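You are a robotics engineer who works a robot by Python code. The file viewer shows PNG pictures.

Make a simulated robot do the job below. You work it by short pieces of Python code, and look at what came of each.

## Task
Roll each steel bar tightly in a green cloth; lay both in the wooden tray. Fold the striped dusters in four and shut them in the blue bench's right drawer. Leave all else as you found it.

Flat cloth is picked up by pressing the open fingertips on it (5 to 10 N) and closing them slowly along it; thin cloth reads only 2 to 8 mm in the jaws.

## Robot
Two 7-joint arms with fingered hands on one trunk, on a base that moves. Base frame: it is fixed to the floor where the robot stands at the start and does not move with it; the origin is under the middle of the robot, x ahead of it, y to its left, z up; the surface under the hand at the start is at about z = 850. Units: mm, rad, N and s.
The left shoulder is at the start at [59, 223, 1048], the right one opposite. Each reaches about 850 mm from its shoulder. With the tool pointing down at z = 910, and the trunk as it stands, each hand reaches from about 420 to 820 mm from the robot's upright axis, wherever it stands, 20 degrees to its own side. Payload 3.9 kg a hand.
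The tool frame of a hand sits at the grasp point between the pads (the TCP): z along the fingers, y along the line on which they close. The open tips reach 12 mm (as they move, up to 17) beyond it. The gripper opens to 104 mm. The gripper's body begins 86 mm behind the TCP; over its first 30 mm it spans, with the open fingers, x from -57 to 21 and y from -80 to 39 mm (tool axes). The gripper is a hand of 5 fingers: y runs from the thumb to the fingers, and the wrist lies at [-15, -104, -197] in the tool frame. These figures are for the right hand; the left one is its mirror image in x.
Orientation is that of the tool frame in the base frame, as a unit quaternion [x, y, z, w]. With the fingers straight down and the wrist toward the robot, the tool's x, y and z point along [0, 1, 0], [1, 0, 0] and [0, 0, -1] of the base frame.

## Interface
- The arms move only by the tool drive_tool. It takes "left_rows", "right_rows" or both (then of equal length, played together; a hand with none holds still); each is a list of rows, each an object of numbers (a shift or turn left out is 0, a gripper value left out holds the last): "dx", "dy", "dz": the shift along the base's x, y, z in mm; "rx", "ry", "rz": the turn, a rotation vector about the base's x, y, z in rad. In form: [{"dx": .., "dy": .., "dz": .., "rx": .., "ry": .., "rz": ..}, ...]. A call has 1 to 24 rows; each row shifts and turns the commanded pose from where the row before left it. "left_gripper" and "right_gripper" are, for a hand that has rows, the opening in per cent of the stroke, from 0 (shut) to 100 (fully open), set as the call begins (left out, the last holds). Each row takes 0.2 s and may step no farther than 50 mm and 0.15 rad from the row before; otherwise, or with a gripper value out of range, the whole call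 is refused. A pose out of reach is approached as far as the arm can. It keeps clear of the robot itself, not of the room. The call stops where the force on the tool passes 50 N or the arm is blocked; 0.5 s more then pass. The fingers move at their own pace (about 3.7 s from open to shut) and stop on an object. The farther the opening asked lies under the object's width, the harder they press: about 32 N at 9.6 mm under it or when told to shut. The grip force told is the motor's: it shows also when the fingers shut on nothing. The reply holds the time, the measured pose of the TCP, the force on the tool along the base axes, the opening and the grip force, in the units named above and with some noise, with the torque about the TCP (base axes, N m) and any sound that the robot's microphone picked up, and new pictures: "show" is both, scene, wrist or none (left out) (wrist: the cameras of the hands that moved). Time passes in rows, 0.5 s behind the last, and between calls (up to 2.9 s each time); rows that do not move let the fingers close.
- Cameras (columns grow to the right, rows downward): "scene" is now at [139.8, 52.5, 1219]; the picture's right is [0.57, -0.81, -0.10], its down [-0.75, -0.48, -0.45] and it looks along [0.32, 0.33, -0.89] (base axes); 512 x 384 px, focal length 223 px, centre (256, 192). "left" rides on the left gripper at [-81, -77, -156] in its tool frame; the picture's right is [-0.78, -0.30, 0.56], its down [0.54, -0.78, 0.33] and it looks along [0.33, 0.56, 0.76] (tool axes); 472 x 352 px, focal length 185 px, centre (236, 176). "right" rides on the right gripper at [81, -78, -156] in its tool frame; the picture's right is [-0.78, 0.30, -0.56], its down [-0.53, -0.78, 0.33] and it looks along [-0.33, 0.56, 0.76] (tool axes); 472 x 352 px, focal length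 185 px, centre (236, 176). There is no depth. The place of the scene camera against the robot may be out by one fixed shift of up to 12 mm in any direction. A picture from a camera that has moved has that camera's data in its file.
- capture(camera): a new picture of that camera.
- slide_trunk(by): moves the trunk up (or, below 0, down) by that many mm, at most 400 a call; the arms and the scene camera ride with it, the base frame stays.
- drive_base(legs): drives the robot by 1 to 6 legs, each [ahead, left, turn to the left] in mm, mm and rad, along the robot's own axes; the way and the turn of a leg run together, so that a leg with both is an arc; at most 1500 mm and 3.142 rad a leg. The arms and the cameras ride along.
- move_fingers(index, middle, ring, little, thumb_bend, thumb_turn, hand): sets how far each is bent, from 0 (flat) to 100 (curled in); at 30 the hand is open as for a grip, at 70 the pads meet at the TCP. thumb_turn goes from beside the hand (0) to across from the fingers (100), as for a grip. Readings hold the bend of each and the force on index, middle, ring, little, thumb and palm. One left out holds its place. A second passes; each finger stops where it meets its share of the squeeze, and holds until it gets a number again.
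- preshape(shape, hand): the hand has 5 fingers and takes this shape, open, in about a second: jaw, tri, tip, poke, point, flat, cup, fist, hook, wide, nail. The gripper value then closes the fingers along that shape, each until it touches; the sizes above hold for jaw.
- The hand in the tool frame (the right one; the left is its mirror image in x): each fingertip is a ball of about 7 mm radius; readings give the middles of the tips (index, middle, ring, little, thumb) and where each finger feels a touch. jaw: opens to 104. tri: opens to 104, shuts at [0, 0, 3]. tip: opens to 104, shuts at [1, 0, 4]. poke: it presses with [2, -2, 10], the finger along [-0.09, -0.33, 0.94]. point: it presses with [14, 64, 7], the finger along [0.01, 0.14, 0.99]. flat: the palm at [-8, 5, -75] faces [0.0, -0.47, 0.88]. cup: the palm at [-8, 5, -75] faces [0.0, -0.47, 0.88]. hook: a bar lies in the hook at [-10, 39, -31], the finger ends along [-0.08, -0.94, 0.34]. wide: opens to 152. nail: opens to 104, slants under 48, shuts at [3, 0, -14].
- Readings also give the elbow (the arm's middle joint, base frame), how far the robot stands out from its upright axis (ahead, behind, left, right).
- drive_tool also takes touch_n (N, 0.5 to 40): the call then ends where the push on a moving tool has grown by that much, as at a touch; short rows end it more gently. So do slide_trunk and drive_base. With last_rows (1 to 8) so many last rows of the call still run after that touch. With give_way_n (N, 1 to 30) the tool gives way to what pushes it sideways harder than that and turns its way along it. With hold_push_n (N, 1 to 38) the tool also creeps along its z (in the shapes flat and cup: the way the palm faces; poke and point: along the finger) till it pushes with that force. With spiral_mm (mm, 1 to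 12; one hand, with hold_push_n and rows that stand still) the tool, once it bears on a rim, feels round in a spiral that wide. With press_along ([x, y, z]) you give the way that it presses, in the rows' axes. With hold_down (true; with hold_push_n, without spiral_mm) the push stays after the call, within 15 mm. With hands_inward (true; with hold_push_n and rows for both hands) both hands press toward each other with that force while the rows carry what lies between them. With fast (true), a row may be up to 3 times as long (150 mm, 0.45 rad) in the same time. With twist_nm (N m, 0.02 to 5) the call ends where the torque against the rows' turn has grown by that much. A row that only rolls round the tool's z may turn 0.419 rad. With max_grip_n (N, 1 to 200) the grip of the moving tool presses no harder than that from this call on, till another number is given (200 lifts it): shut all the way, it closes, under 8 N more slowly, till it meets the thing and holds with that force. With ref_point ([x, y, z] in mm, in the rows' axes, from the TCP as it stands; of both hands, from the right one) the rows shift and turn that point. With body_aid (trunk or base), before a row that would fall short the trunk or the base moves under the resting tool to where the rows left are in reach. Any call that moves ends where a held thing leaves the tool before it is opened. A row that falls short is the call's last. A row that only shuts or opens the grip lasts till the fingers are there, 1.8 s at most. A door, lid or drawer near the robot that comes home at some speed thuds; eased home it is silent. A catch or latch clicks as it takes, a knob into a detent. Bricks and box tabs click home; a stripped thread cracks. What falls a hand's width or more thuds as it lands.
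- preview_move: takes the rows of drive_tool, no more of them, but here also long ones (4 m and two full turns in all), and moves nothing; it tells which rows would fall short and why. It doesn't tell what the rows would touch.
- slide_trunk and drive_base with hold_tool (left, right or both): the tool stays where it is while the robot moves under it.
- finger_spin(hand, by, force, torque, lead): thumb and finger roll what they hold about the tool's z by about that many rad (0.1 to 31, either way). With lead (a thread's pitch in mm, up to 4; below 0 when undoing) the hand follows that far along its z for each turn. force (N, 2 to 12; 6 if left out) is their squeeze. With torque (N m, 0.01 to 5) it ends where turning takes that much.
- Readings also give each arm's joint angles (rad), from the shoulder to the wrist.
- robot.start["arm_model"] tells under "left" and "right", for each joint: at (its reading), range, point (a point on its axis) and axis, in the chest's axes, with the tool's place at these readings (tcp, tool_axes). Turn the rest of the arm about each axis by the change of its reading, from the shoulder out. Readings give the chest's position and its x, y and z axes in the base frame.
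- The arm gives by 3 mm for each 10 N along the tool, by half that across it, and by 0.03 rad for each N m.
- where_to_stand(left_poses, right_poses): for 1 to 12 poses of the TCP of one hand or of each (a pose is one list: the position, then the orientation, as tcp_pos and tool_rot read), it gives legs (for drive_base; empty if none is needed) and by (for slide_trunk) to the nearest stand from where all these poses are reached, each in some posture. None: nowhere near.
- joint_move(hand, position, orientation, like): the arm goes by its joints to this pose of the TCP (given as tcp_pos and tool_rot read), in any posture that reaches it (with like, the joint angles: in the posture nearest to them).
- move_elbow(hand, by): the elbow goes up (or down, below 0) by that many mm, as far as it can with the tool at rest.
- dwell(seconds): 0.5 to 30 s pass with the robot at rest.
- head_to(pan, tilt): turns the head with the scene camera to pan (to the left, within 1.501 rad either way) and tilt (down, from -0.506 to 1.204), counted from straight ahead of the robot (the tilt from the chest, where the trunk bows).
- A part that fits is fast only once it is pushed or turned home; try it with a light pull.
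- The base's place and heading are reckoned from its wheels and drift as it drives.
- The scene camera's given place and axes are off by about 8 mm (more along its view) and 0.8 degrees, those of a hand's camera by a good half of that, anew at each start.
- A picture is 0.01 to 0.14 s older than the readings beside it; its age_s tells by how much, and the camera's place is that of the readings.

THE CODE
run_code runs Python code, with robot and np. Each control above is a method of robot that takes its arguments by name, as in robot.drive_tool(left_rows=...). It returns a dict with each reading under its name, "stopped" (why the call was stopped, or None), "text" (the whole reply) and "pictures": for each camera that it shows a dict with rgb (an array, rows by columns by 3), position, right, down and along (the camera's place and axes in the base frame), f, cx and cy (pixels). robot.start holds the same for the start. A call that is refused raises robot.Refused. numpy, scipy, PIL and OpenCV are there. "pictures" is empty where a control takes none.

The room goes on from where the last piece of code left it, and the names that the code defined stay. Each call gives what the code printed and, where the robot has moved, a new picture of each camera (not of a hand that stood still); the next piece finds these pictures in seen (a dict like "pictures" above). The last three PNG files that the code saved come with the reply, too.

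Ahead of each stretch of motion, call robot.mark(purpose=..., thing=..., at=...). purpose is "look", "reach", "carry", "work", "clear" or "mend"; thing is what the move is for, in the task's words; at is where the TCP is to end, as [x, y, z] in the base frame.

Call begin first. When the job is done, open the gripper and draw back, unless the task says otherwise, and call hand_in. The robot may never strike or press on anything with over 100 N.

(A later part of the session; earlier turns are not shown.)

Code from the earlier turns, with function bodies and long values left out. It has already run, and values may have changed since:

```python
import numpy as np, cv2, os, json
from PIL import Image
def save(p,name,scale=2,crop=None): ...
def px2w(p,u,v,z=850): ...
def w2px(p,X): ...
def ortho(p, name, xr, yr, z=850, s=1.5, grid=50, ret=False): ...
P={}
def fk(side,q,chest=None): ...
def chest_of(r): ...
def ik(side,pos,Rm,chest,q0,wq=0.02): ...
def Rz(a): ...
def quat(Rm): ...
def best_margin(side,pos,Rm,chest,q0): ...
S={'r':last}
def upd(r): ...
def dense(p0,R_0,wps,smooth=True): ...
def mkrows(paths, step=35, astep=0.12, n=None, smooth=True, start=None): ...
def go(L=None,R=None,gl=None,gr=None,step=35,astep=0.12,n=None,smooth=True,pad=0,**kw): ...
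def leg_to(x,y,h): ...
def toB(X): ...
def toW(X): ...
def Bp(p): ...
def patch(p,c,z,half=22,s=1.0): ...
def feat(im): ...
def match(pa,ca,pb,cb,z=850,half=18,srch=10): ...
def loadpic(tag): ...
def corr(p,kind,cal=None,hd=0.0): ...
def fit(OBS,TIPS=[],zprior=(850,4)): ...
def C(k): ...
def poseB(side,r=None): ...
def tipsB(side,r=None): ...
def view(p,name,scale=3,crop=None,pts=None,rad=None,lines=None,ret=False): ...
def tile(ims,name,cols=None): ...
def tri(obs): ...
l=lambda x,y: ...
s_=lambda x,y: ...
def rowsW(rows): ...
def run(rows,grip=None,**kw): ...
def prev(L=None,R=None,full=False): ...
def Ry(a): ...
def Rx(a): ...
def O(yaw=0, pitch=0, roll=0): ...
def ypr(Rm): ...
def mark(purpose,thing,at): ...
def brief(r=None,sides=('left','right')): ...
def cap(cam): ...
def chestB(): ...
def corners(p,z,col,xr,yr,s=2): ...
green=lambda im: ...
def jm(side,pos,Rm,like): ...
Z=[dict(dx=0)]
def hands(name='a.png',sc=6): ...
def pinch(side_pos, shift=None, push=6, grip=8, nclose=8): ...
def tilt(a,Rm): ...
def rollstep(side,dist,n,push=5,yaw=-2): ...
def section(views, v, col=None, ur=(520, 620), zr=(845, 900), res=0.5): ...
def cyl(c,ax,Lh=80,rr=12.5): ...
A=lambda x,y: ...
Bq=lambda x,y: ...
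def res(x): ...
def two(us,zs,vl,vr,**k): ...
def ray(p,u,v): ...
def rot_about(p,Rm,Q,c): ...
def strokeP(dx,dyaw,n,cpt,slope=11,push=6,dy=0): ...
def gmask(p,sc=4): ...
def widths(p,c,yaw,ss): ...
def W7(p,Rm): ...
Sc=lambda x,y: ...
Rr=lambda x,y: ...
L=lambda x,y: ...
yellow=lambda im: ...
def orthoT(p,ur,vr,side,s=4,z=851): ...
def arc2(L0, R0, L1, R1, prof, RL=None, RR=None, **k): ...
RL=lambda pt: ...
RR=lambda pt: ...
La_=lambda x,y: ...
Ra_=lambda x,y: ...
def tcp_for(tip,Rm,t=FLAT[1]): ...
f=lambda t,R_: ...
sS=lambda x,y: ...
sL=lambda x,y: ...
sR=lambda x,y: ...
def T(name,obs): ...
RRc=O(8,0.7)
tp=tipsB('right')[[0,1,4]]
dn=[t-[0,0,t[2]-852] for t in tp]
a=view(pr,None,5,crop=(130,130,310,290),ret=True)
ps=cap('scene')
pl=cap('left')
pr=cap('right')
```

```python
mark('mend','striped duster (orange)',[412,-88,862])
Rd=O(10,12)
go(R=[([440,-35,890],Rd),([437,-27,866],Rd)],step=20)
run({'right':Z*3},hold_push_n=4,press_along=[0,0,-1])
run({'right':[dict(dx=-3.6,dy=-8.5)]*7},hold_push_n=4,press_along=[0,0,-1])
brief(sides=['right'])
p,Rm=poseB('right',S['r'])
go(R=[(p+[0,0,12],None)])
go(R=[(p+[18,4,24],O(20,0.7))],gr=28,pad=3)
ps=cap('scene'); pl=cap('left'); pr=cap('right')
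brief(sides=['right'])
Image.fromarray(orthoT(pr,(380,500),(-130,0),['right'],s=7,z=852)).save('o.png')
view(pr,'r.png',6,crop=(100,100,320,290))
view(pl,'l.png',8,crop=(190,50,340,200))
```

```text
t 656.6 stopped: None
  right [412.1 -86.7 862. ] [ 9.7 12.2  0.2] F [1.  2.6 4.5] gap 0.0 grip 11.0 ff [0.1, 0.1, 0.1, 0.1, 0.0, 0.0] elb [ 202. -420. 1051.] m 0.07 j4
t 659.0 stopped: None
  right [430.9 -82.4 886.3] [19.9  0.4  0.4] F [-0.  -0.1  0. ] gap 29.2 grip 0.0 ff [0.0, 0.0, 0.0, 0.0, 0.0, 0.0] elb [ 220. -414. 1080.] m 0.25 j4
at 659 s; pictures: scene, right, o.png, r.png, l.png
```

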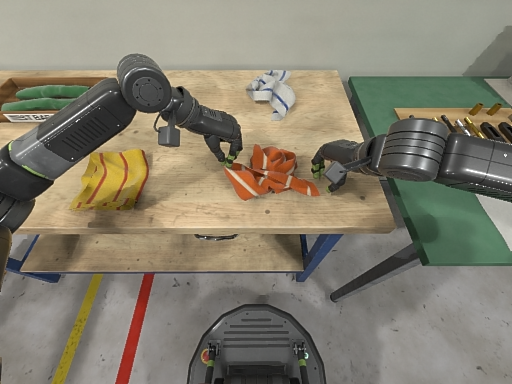

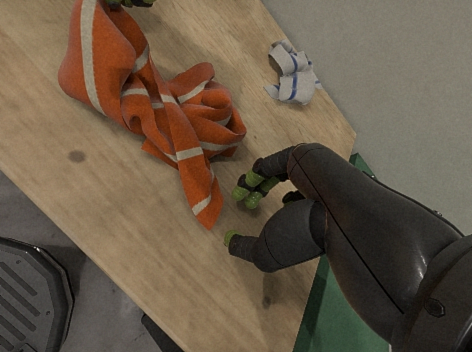

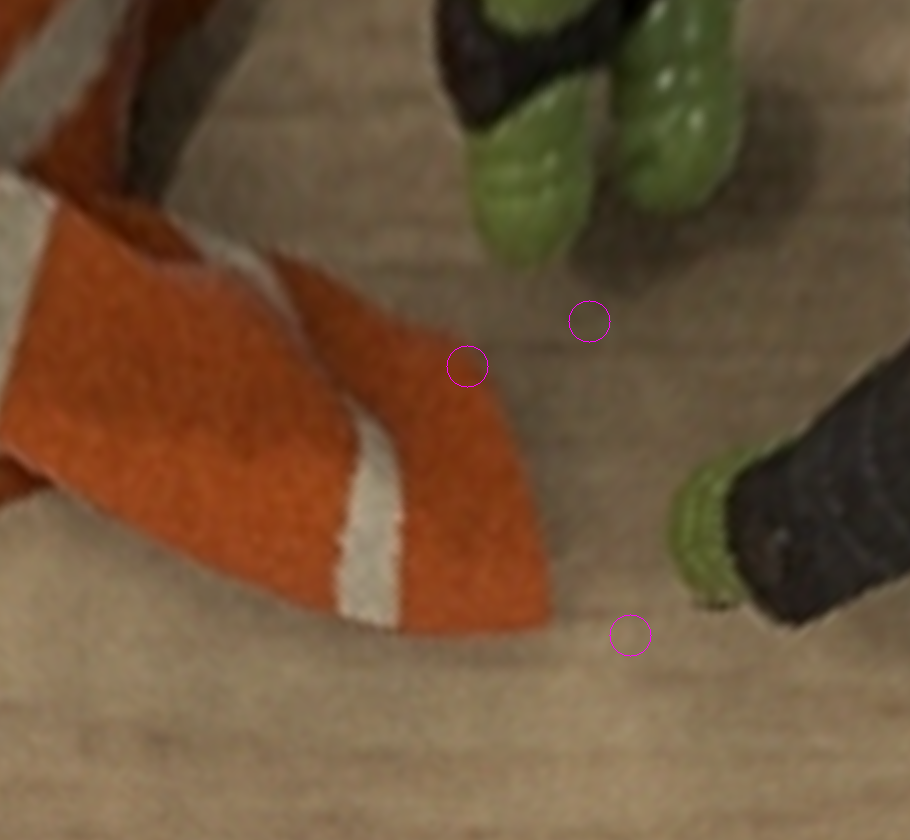

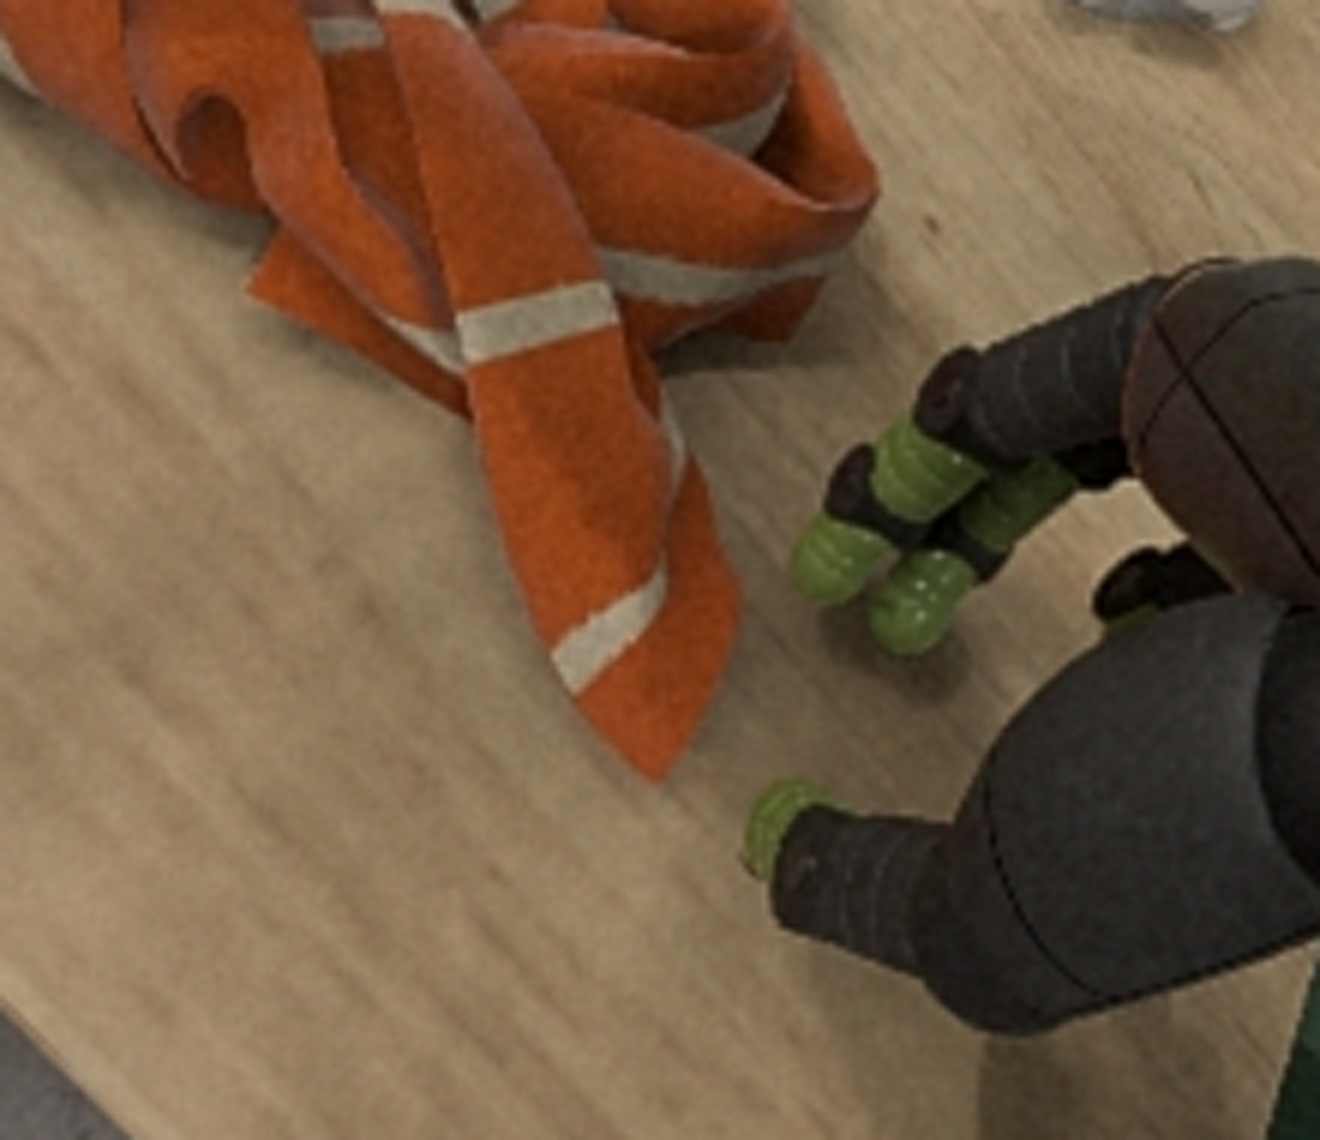

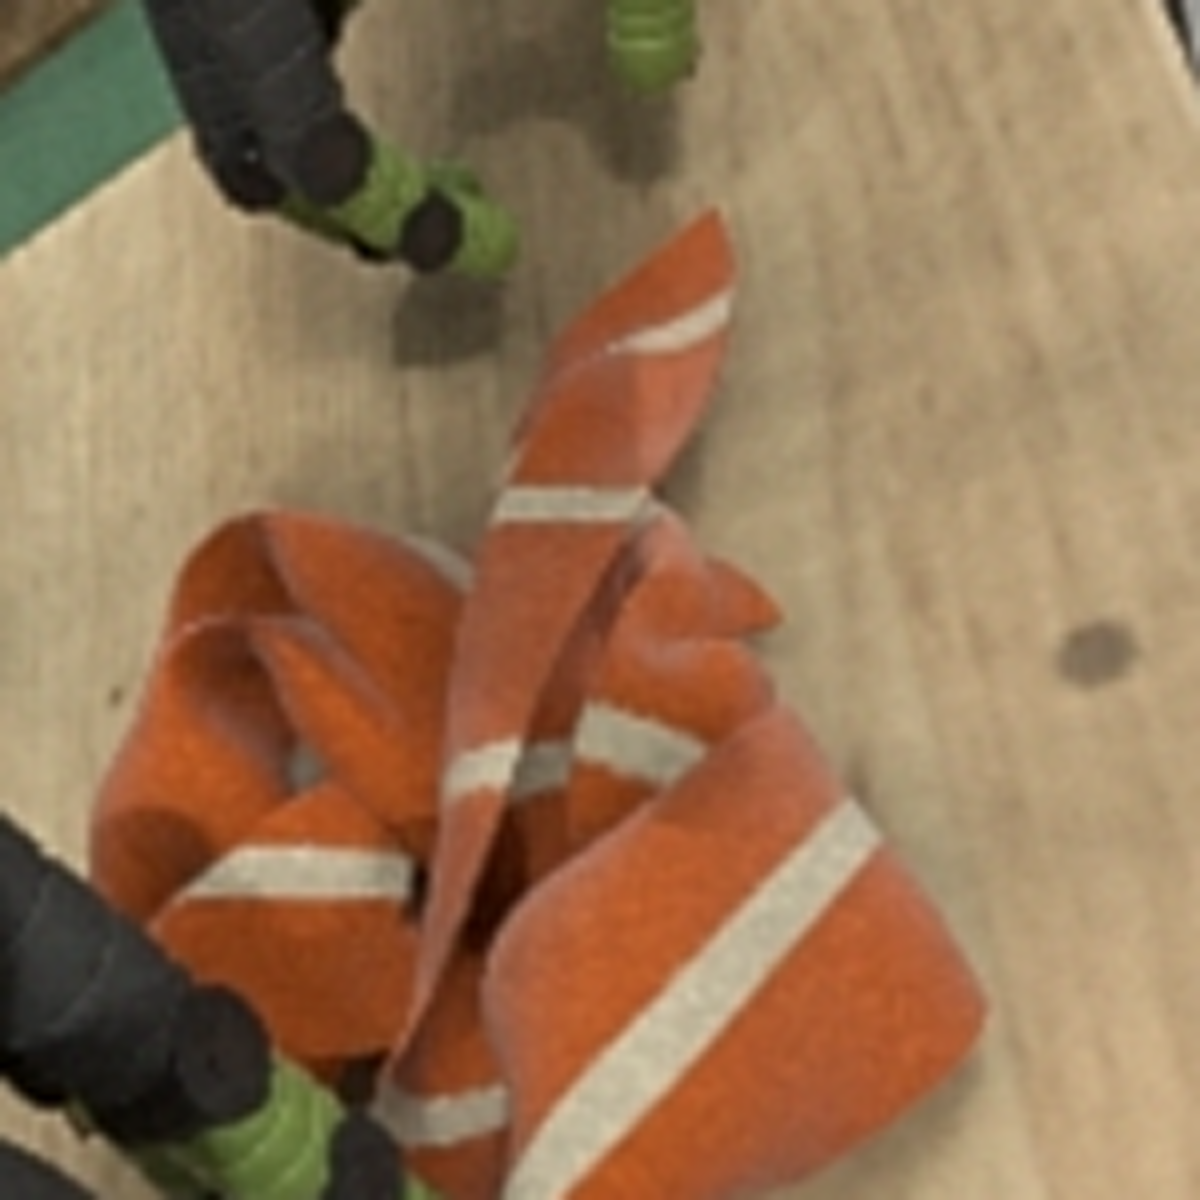

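```python
RRc=O(47,0.7)
mark('reach','striped duster (orange)',[431,-55,860])
go(R=[([431,-60,884],O(40,0.7)),([431,-55.5,866],RRc)],gr=25,step=15,pad=1)
pr=cap('right'); brief(sides=['right']); print(tipsB('right')[[0,1,4]].round(1))
a=orthoT(pr,(380,500),(-130,0),['right'],s=7,z=852)
Image.fromarray(a).save('o.png')
```

```text
t 660.4 stopped: None
  right [431.  -56.1 865.9] [47.1  0.7 -0.3] F [-0.3  0.2  0.7] gap 27.2 grip 0.1 ff [0.1, 0.1, 0.1, 0.1, 0.1, 0.1] elb [ 225. -411. 1078.] m 0.37 j4
[[437.  -35.1 861.8]
 [451.4 -47.6 862.1]
 [417.4 -71.8 862.9]]
at 660 s; pictures: scene, right, o.png
```

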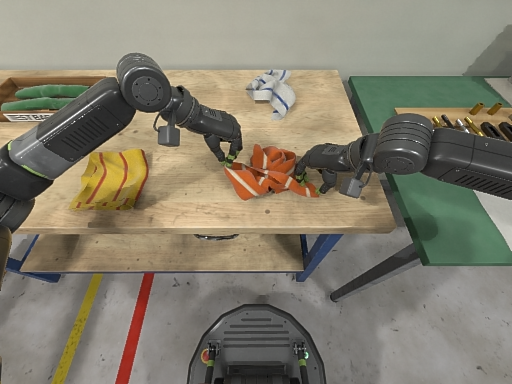

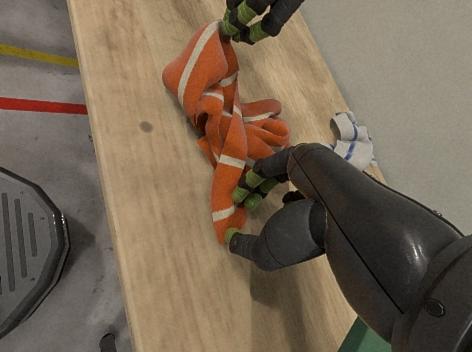

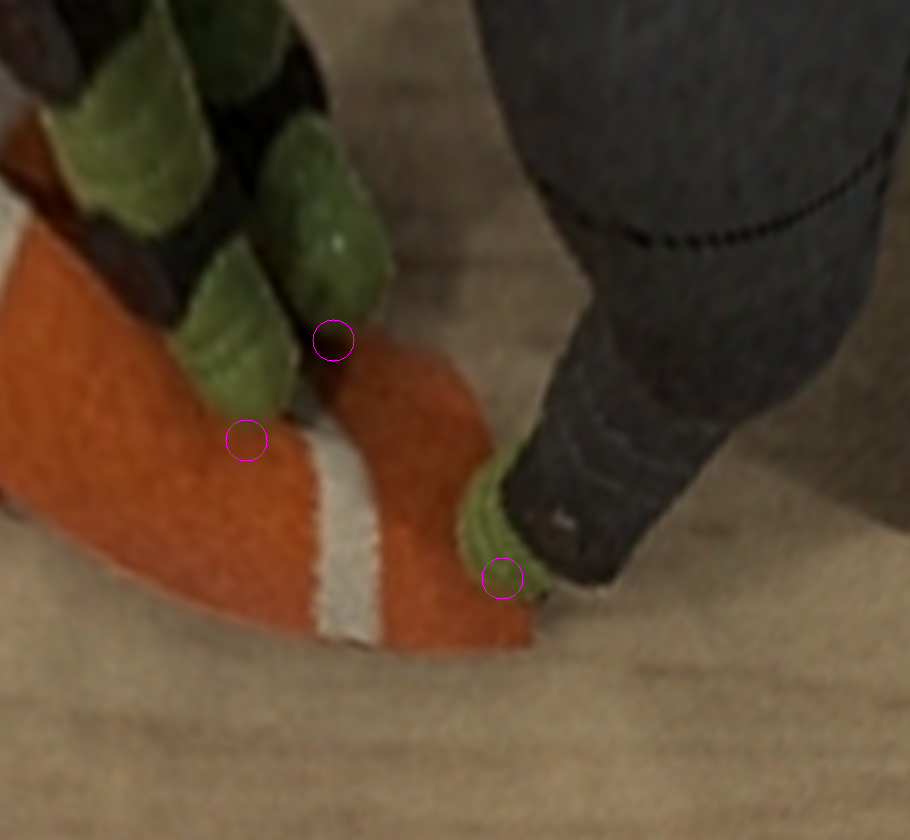

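```python
go(R=[([429,-52,864.5],RRc)])
pinch({'right':(5,5)},push=7,grip=11)
mark('work','striped duster (orange)',[440,-55,915])
go(R=[([435,-48,880],RRc),([442,-55,915],RRc)],step=14,pad=1)
brief()
ps=cap('scene'); pl=cap('left'); pr=cap('right')
view(pr,'r.png',6,crop=(100,100,320,290))
view(pl,'l.png',6,crop=(150,20,360,260))
```

```text
t 664.4 stopped: None
  right [433.7 -46.2 861.7] [47.1  1.1 -0.1] F [-0.6 -0.6  5.1] gap 0.0 grip 10.9 ff [0.0, 0.0, 0.0, 0.0, 0.0, 0.0] elb [ 231. -404. 1073.] m 0.39 j4
  tips right [[9.2, -1.6, 3.4], [-9.4, 1.3, 3.0], [-24.7, -7.3, -59.9], [-35.7, -7.5, -67.1], [-1.3, -4.3, 2.1]]
t 666.0 stopped: None
  left [470.  144.7 914.7] [-72.2   0.2  -0.1] F [ 0.5 -0.4 -0.5] gap 0.0 grip 10.2 ff [0.0, 0.0, 0.1, 0.1, 0.1, 0.0] elb [ 284.  486. 1022.] m 0.71 j4
  right [442.1 -55.5 913.5] [47.1  0.3  0.2] F [-0.  -0.1  0.3] gap 0.0 grip 3.1 ff [0.0, 0.1, 0.0, 0.0, 0.1, 0.1] elb [ 232. -406. 1095.] m 0.41 j4
at 666 s; pictures: scene, right, r.png, l.png
```

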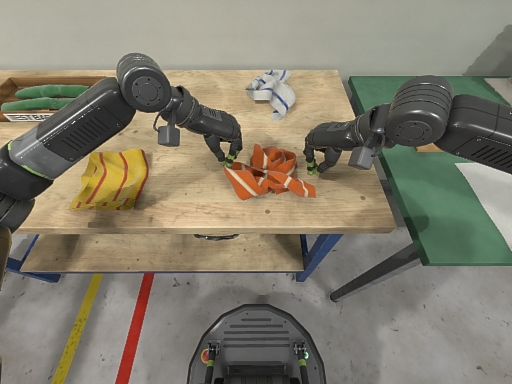

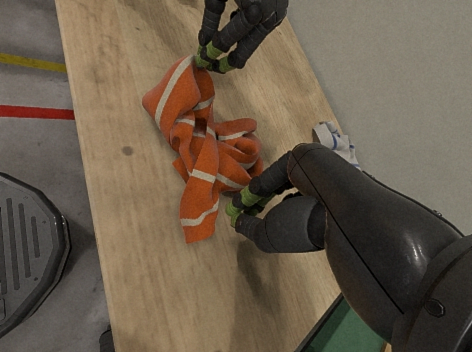

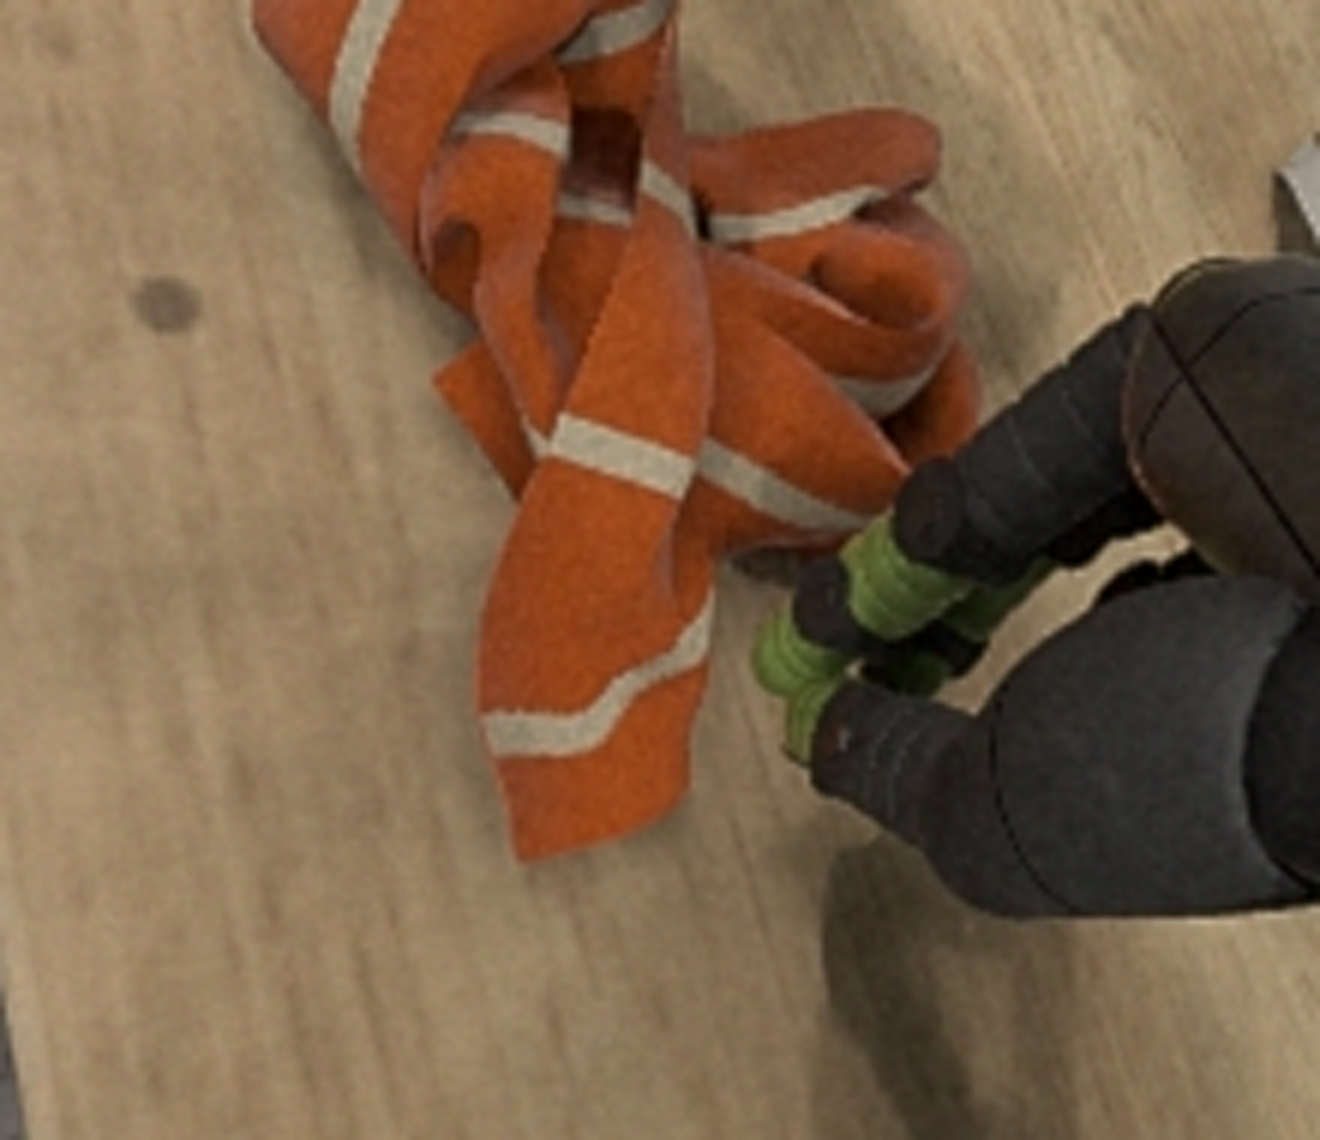

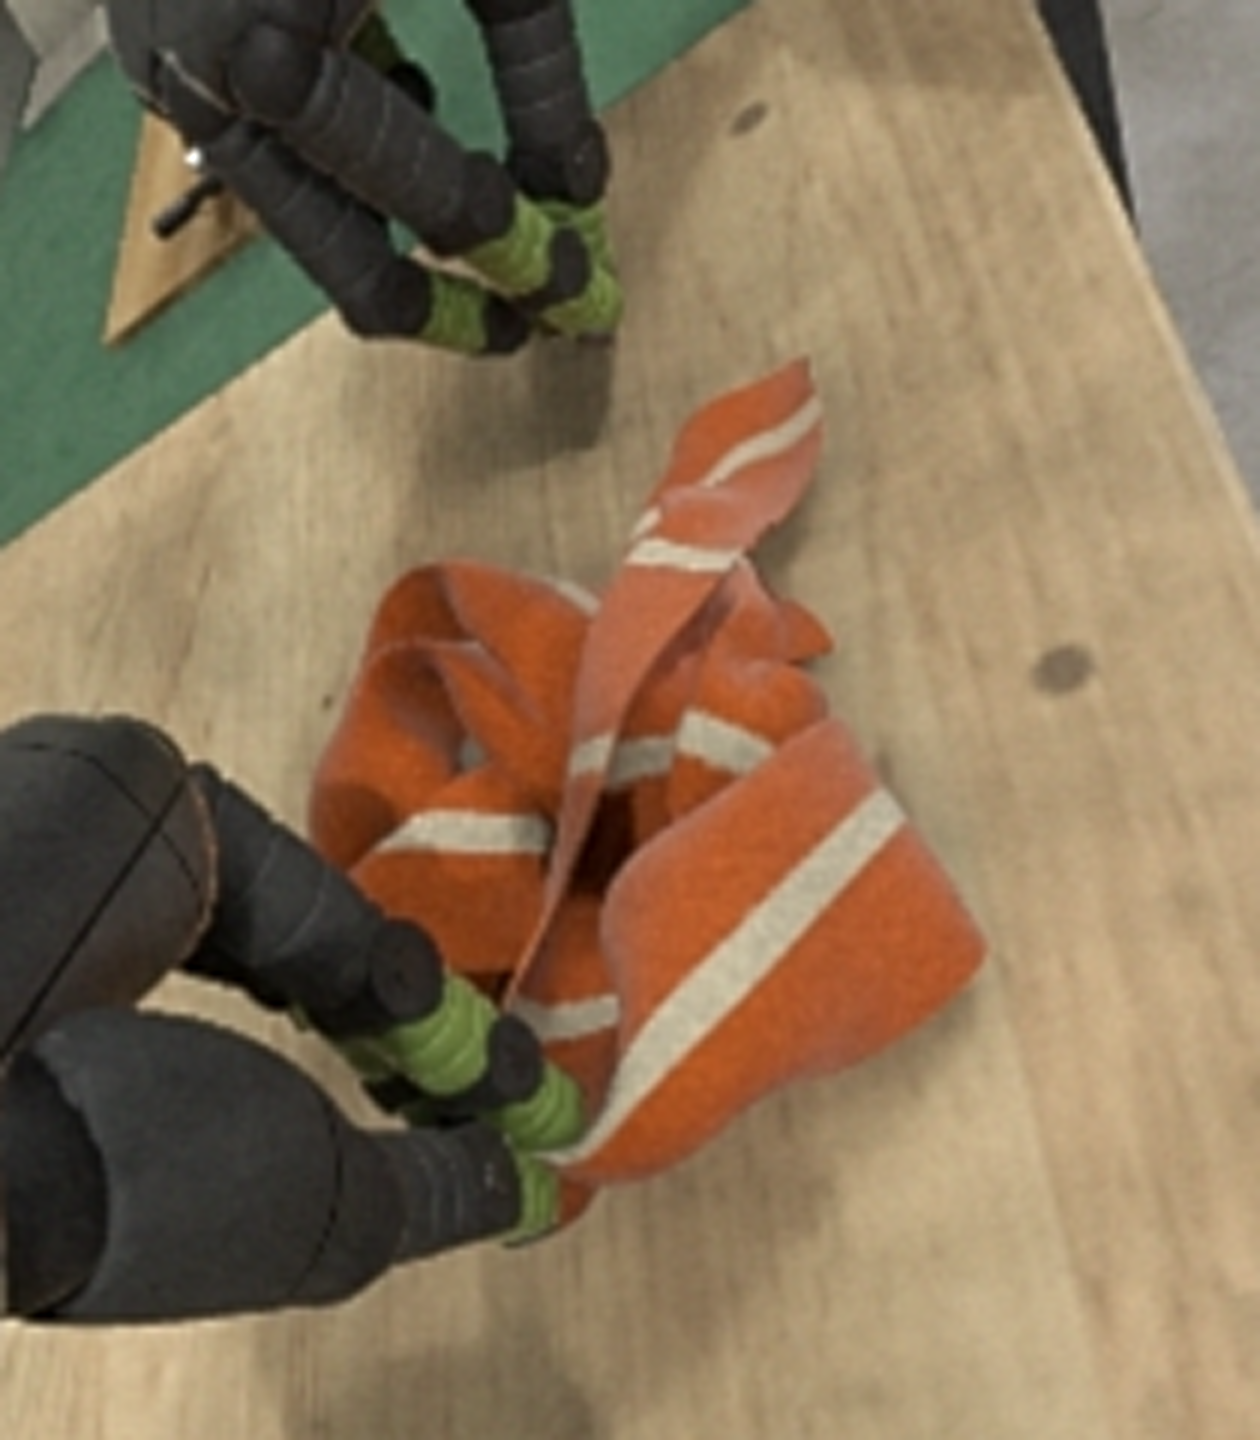

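```python
def TL(t,yaw=-90,pitch=0): return Ry(-np.radians(t))@O(yaw,pitch)
for t in (50,70,85):
    print(t)
    prev(L=[([490,140,1020],TL(t*0.4,-80)),([520,130,1200],TL(t)),([520,215,1245],TL(t)),([580,215,1030],TL(t)),([450,215,980],TL(t)),([375,215,878],TL(t))])
print('right')
RH=O(0,0,80)
print(RH.round(2))
prev(R=[([480,-60,960],O(20,0,40)),([500,30,940],RH),([510,-40,1150],O(0,15,45)),([520,-75,1245],O(0,40,20)),([580,-75,1030],O(0,30,10)),([450,-75,980],O(0,20,0)),([375,-75,878],O(0,0,0))])
```

```text
50
PREV: left hand would fall short: row 6 (row 6: joint 4 at its end (1 is at the shoulder); short by 32.0 mm and 0.0 rad; the last pose is in reach with the trunk moved by 50.0 mm; with body_aid the robot looks for a place from which the rows are in reach)
70
PREV: left hand would fall short: row 6 (row 6: joint 4 at its end (1 is at the shoulder); short by 96.0 mm and 0.0 rad; the last pose is in reach with the trunk moved by 50.0 mm; with body_aid the robot looks for a place from which the rows are in reach)
85
PREV: every row is in reach
right
[[ 0.    1.    0.  ]
 [ 0.17  0.    0.98]
 [ 0.98  0.   -0.17]]
PREV: every row is in reach
at 666 s; pictures: scene
```

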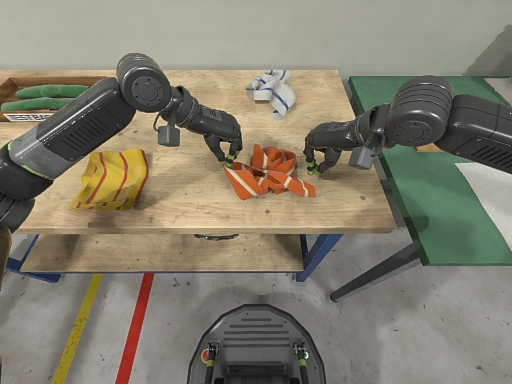

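```python
mark('work','striped duster (orange)',[520,130,1215])
Lp=[([480,125,1000],TL(15,-78)),([505,120,1120],TL(45,-86)),([520,130,1215],TL(70))]
Rp=[([460,-80,935],O(35,0,10)),([485,-95,955],O(20,0,30)),([500,-100,965],O(10,0,50))]
prev(L=Lp,R=Rp)
go(L=Lp,R=Rp,gr=45,step=24,pad=3)
brief()
ps=cap('scene'); pl=cap('left'); pr=cap('right')
view(ps,'s.png',4,crop=(120,0,400,260)); view(pr,'r.png',3); view(pl,'l.png',3)
```

```text
PREV: every row is in reach
t 670.3 stopped: None
  left [ 519.8  128.7 1215.2] [-89.9  -0.1  70. ] F [ 0.9 -0.4 -0.7] gap 0.0 grip 11.6 ff [0.0, 0.0, 0.0, 0.1, 0.1, 0.0] elb [ 300.  485. 1131.] m 0.47 j4
  right [500.1 -99.8 965. ] [ 9.8 -0.  49.8] F [0.  0.1 0.1] gap 46.9 grip 0.0 ff [0.1, 0.0, 0.1, 0.0, 0.0, 0.1] elb [ 171. -442. 1075.] m 0.67 j4
at 672 s; pictures: scene, right, left, s.png, r.png, l.png
```

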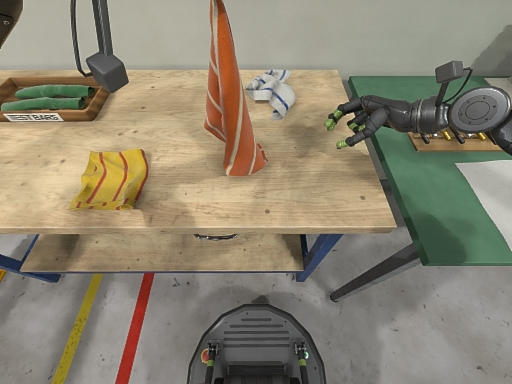

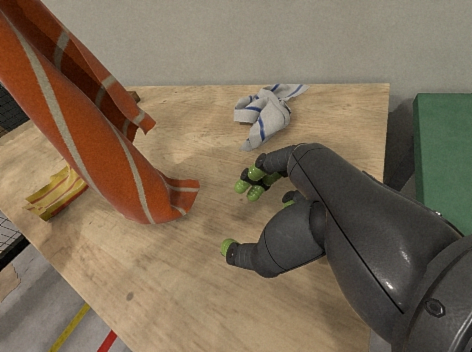

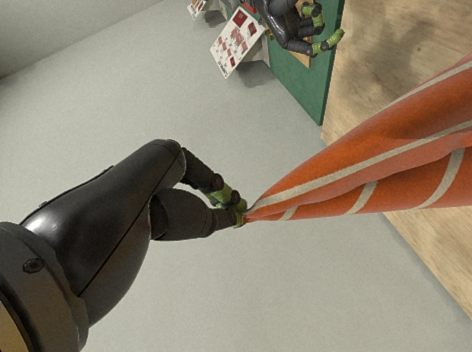

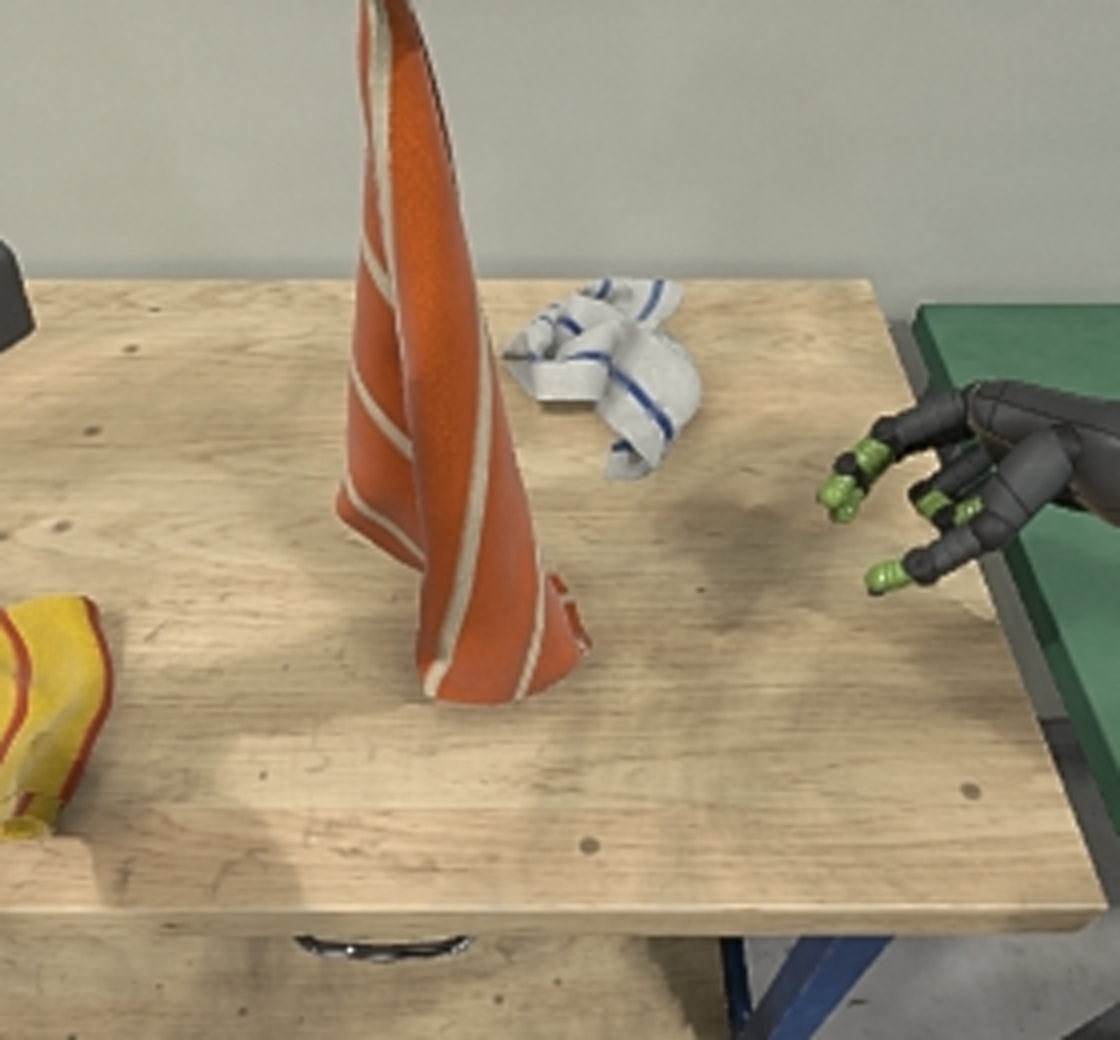

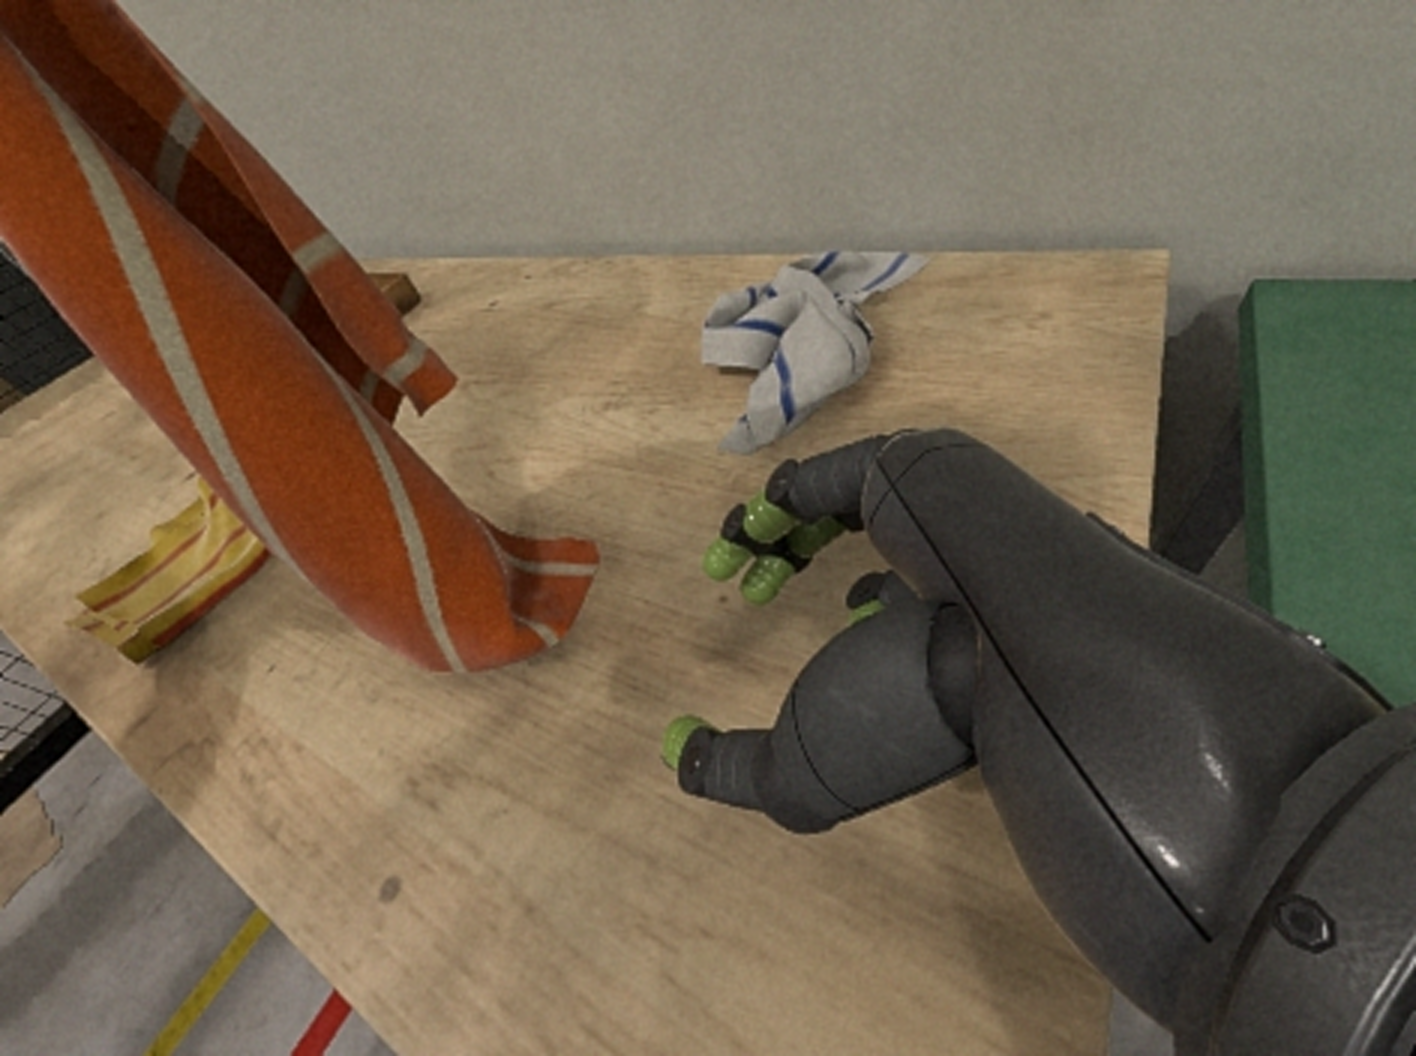

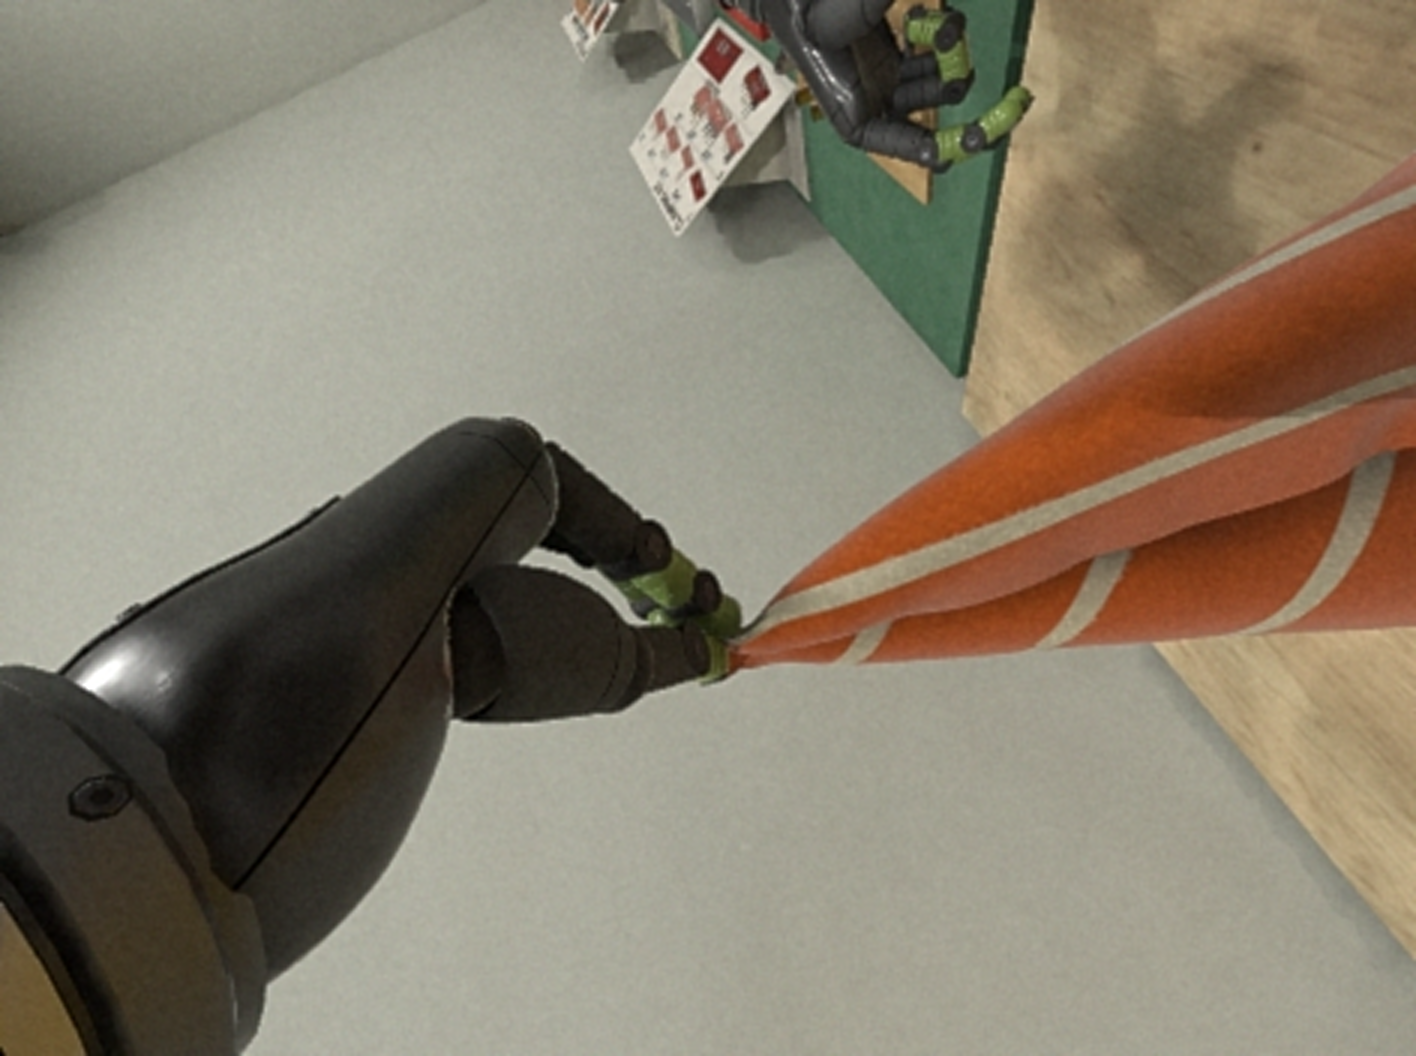

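```python
P['h1r']=pr; P['h1s']=ps; P['h1l']=pl
view(pr,'r.png',8,crop=(30,10,210,200))
print(pr['position'])
for z in (900,920,940,960,980):
    X=px2w(pr,140,137.3,z); print(z,np.round(X,0),np.linalg.norm(X-[520,129,1215]).round(), (w2px(ps,X)).round(0))
```

```text
[ 435.64860364 -173.46272515 1127.57188387]
900 [630. 271. 900.] 363.0 [186. 120.]
920 [613. 232. 920.] 326.0 [197. 118.]
940 [596. 193. 940.] 292.0 [210. 116.]
960 [579. 154. 960.] 263.0 [224. 114.]
980 [562. 115. 980.] 239.0 [239. 111.]
at 672 s; pictures: r.png
```

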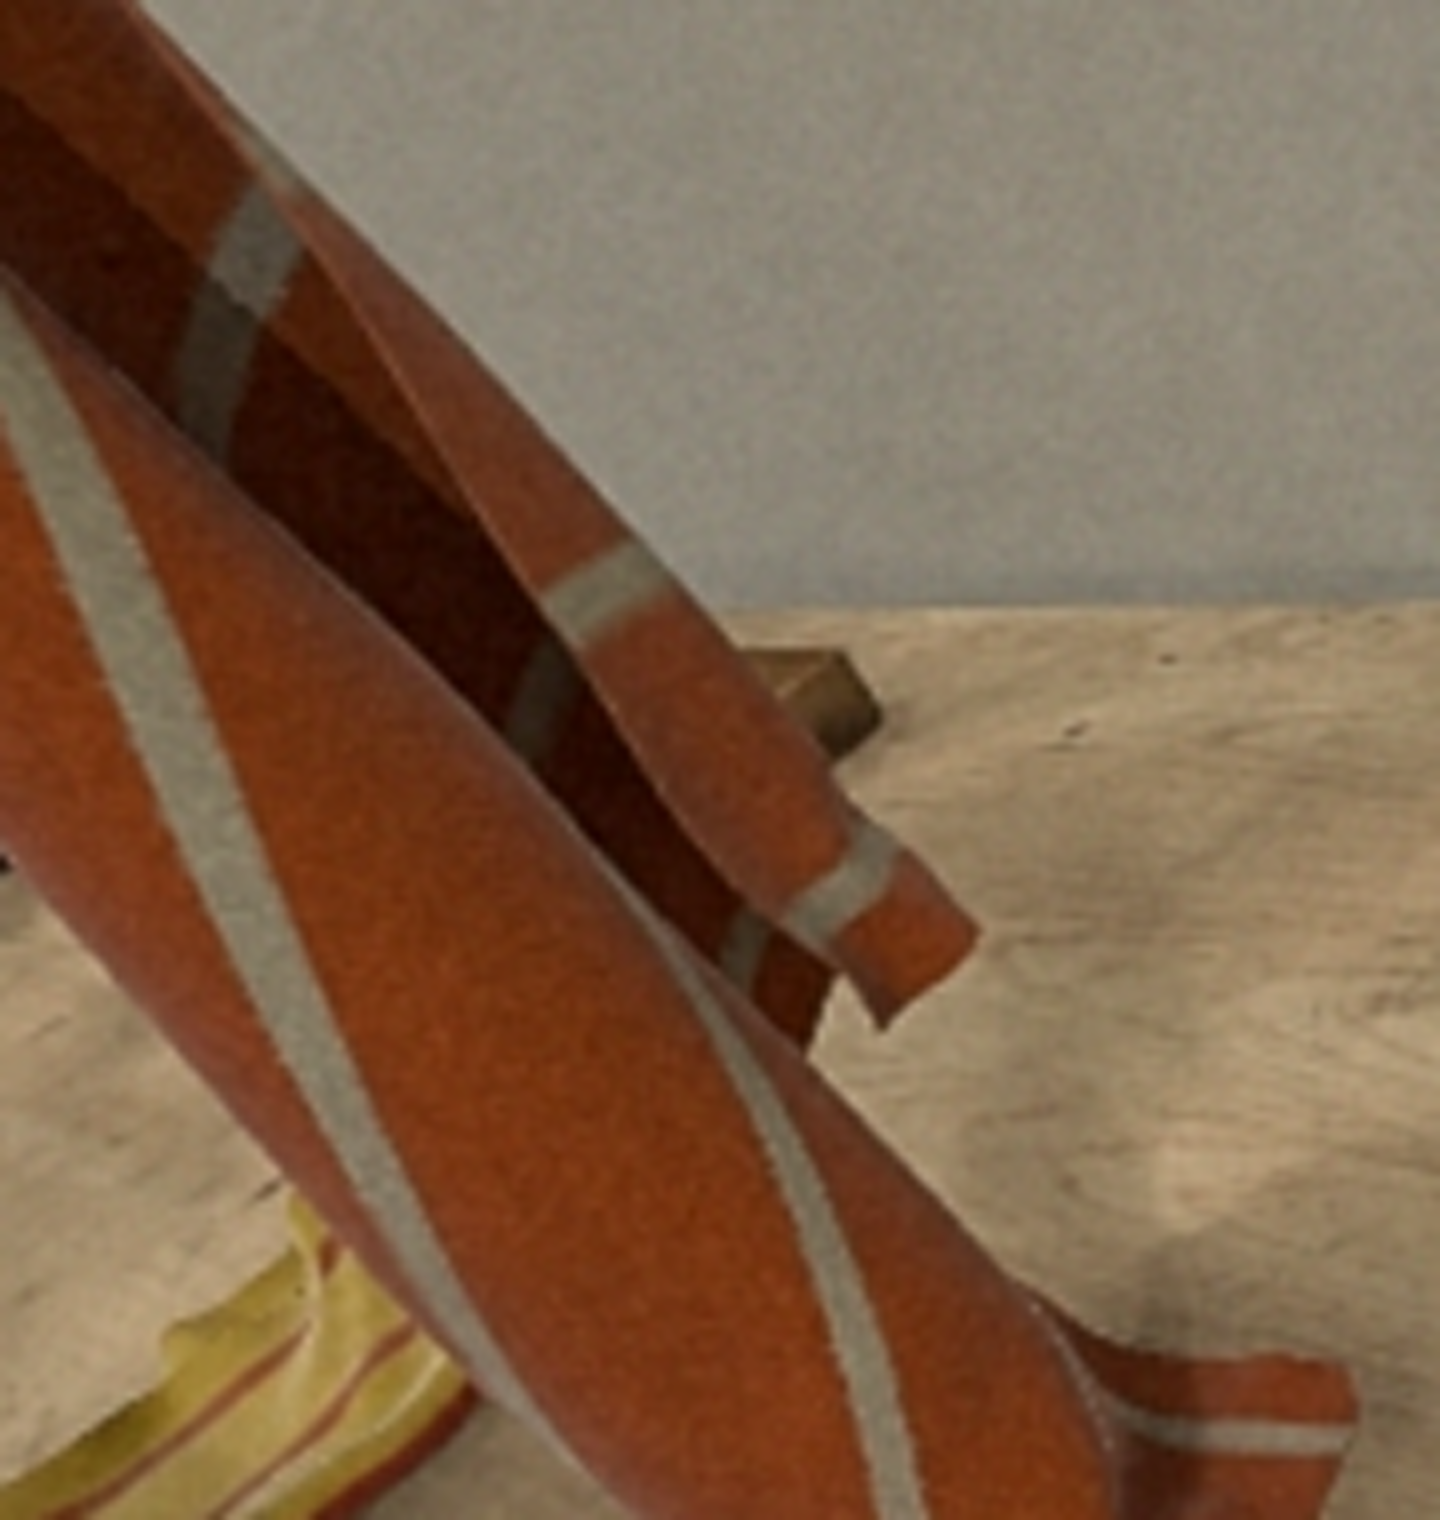

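```python
RH=O(15,0,80)
mark('reach','striped duster (orange)',[588,150,972])
Rp=[([570,-30,972],O(12,0,68)),([600,55,975],RH)]
prev(R=Rp+[([588,155,972],RH)])
go(R=Rp,step=30,pad=2)
ps=cap('scene'); pl=cap('left'); pr=cap('right')
brief(sides=['right'])
view(pr,'r.png',4)
view(ps,'s.png',5,crop=(160,20,380,200))
```

```text
PREV: every row is in reach
t 675.2 stopped: None
  right [599.9  55.2 974.4] [15.  0. 80.] F [-0.1 -0.1  0.1] gap 46.9 grip 0.0 ff [0.0, 0.0, 0.0, 0.0, 0.0, 0.0] elb [ 285. -312.  982.] m 0.53 j5
at 675 s; pictures: scene, right, r.png, s.png
```

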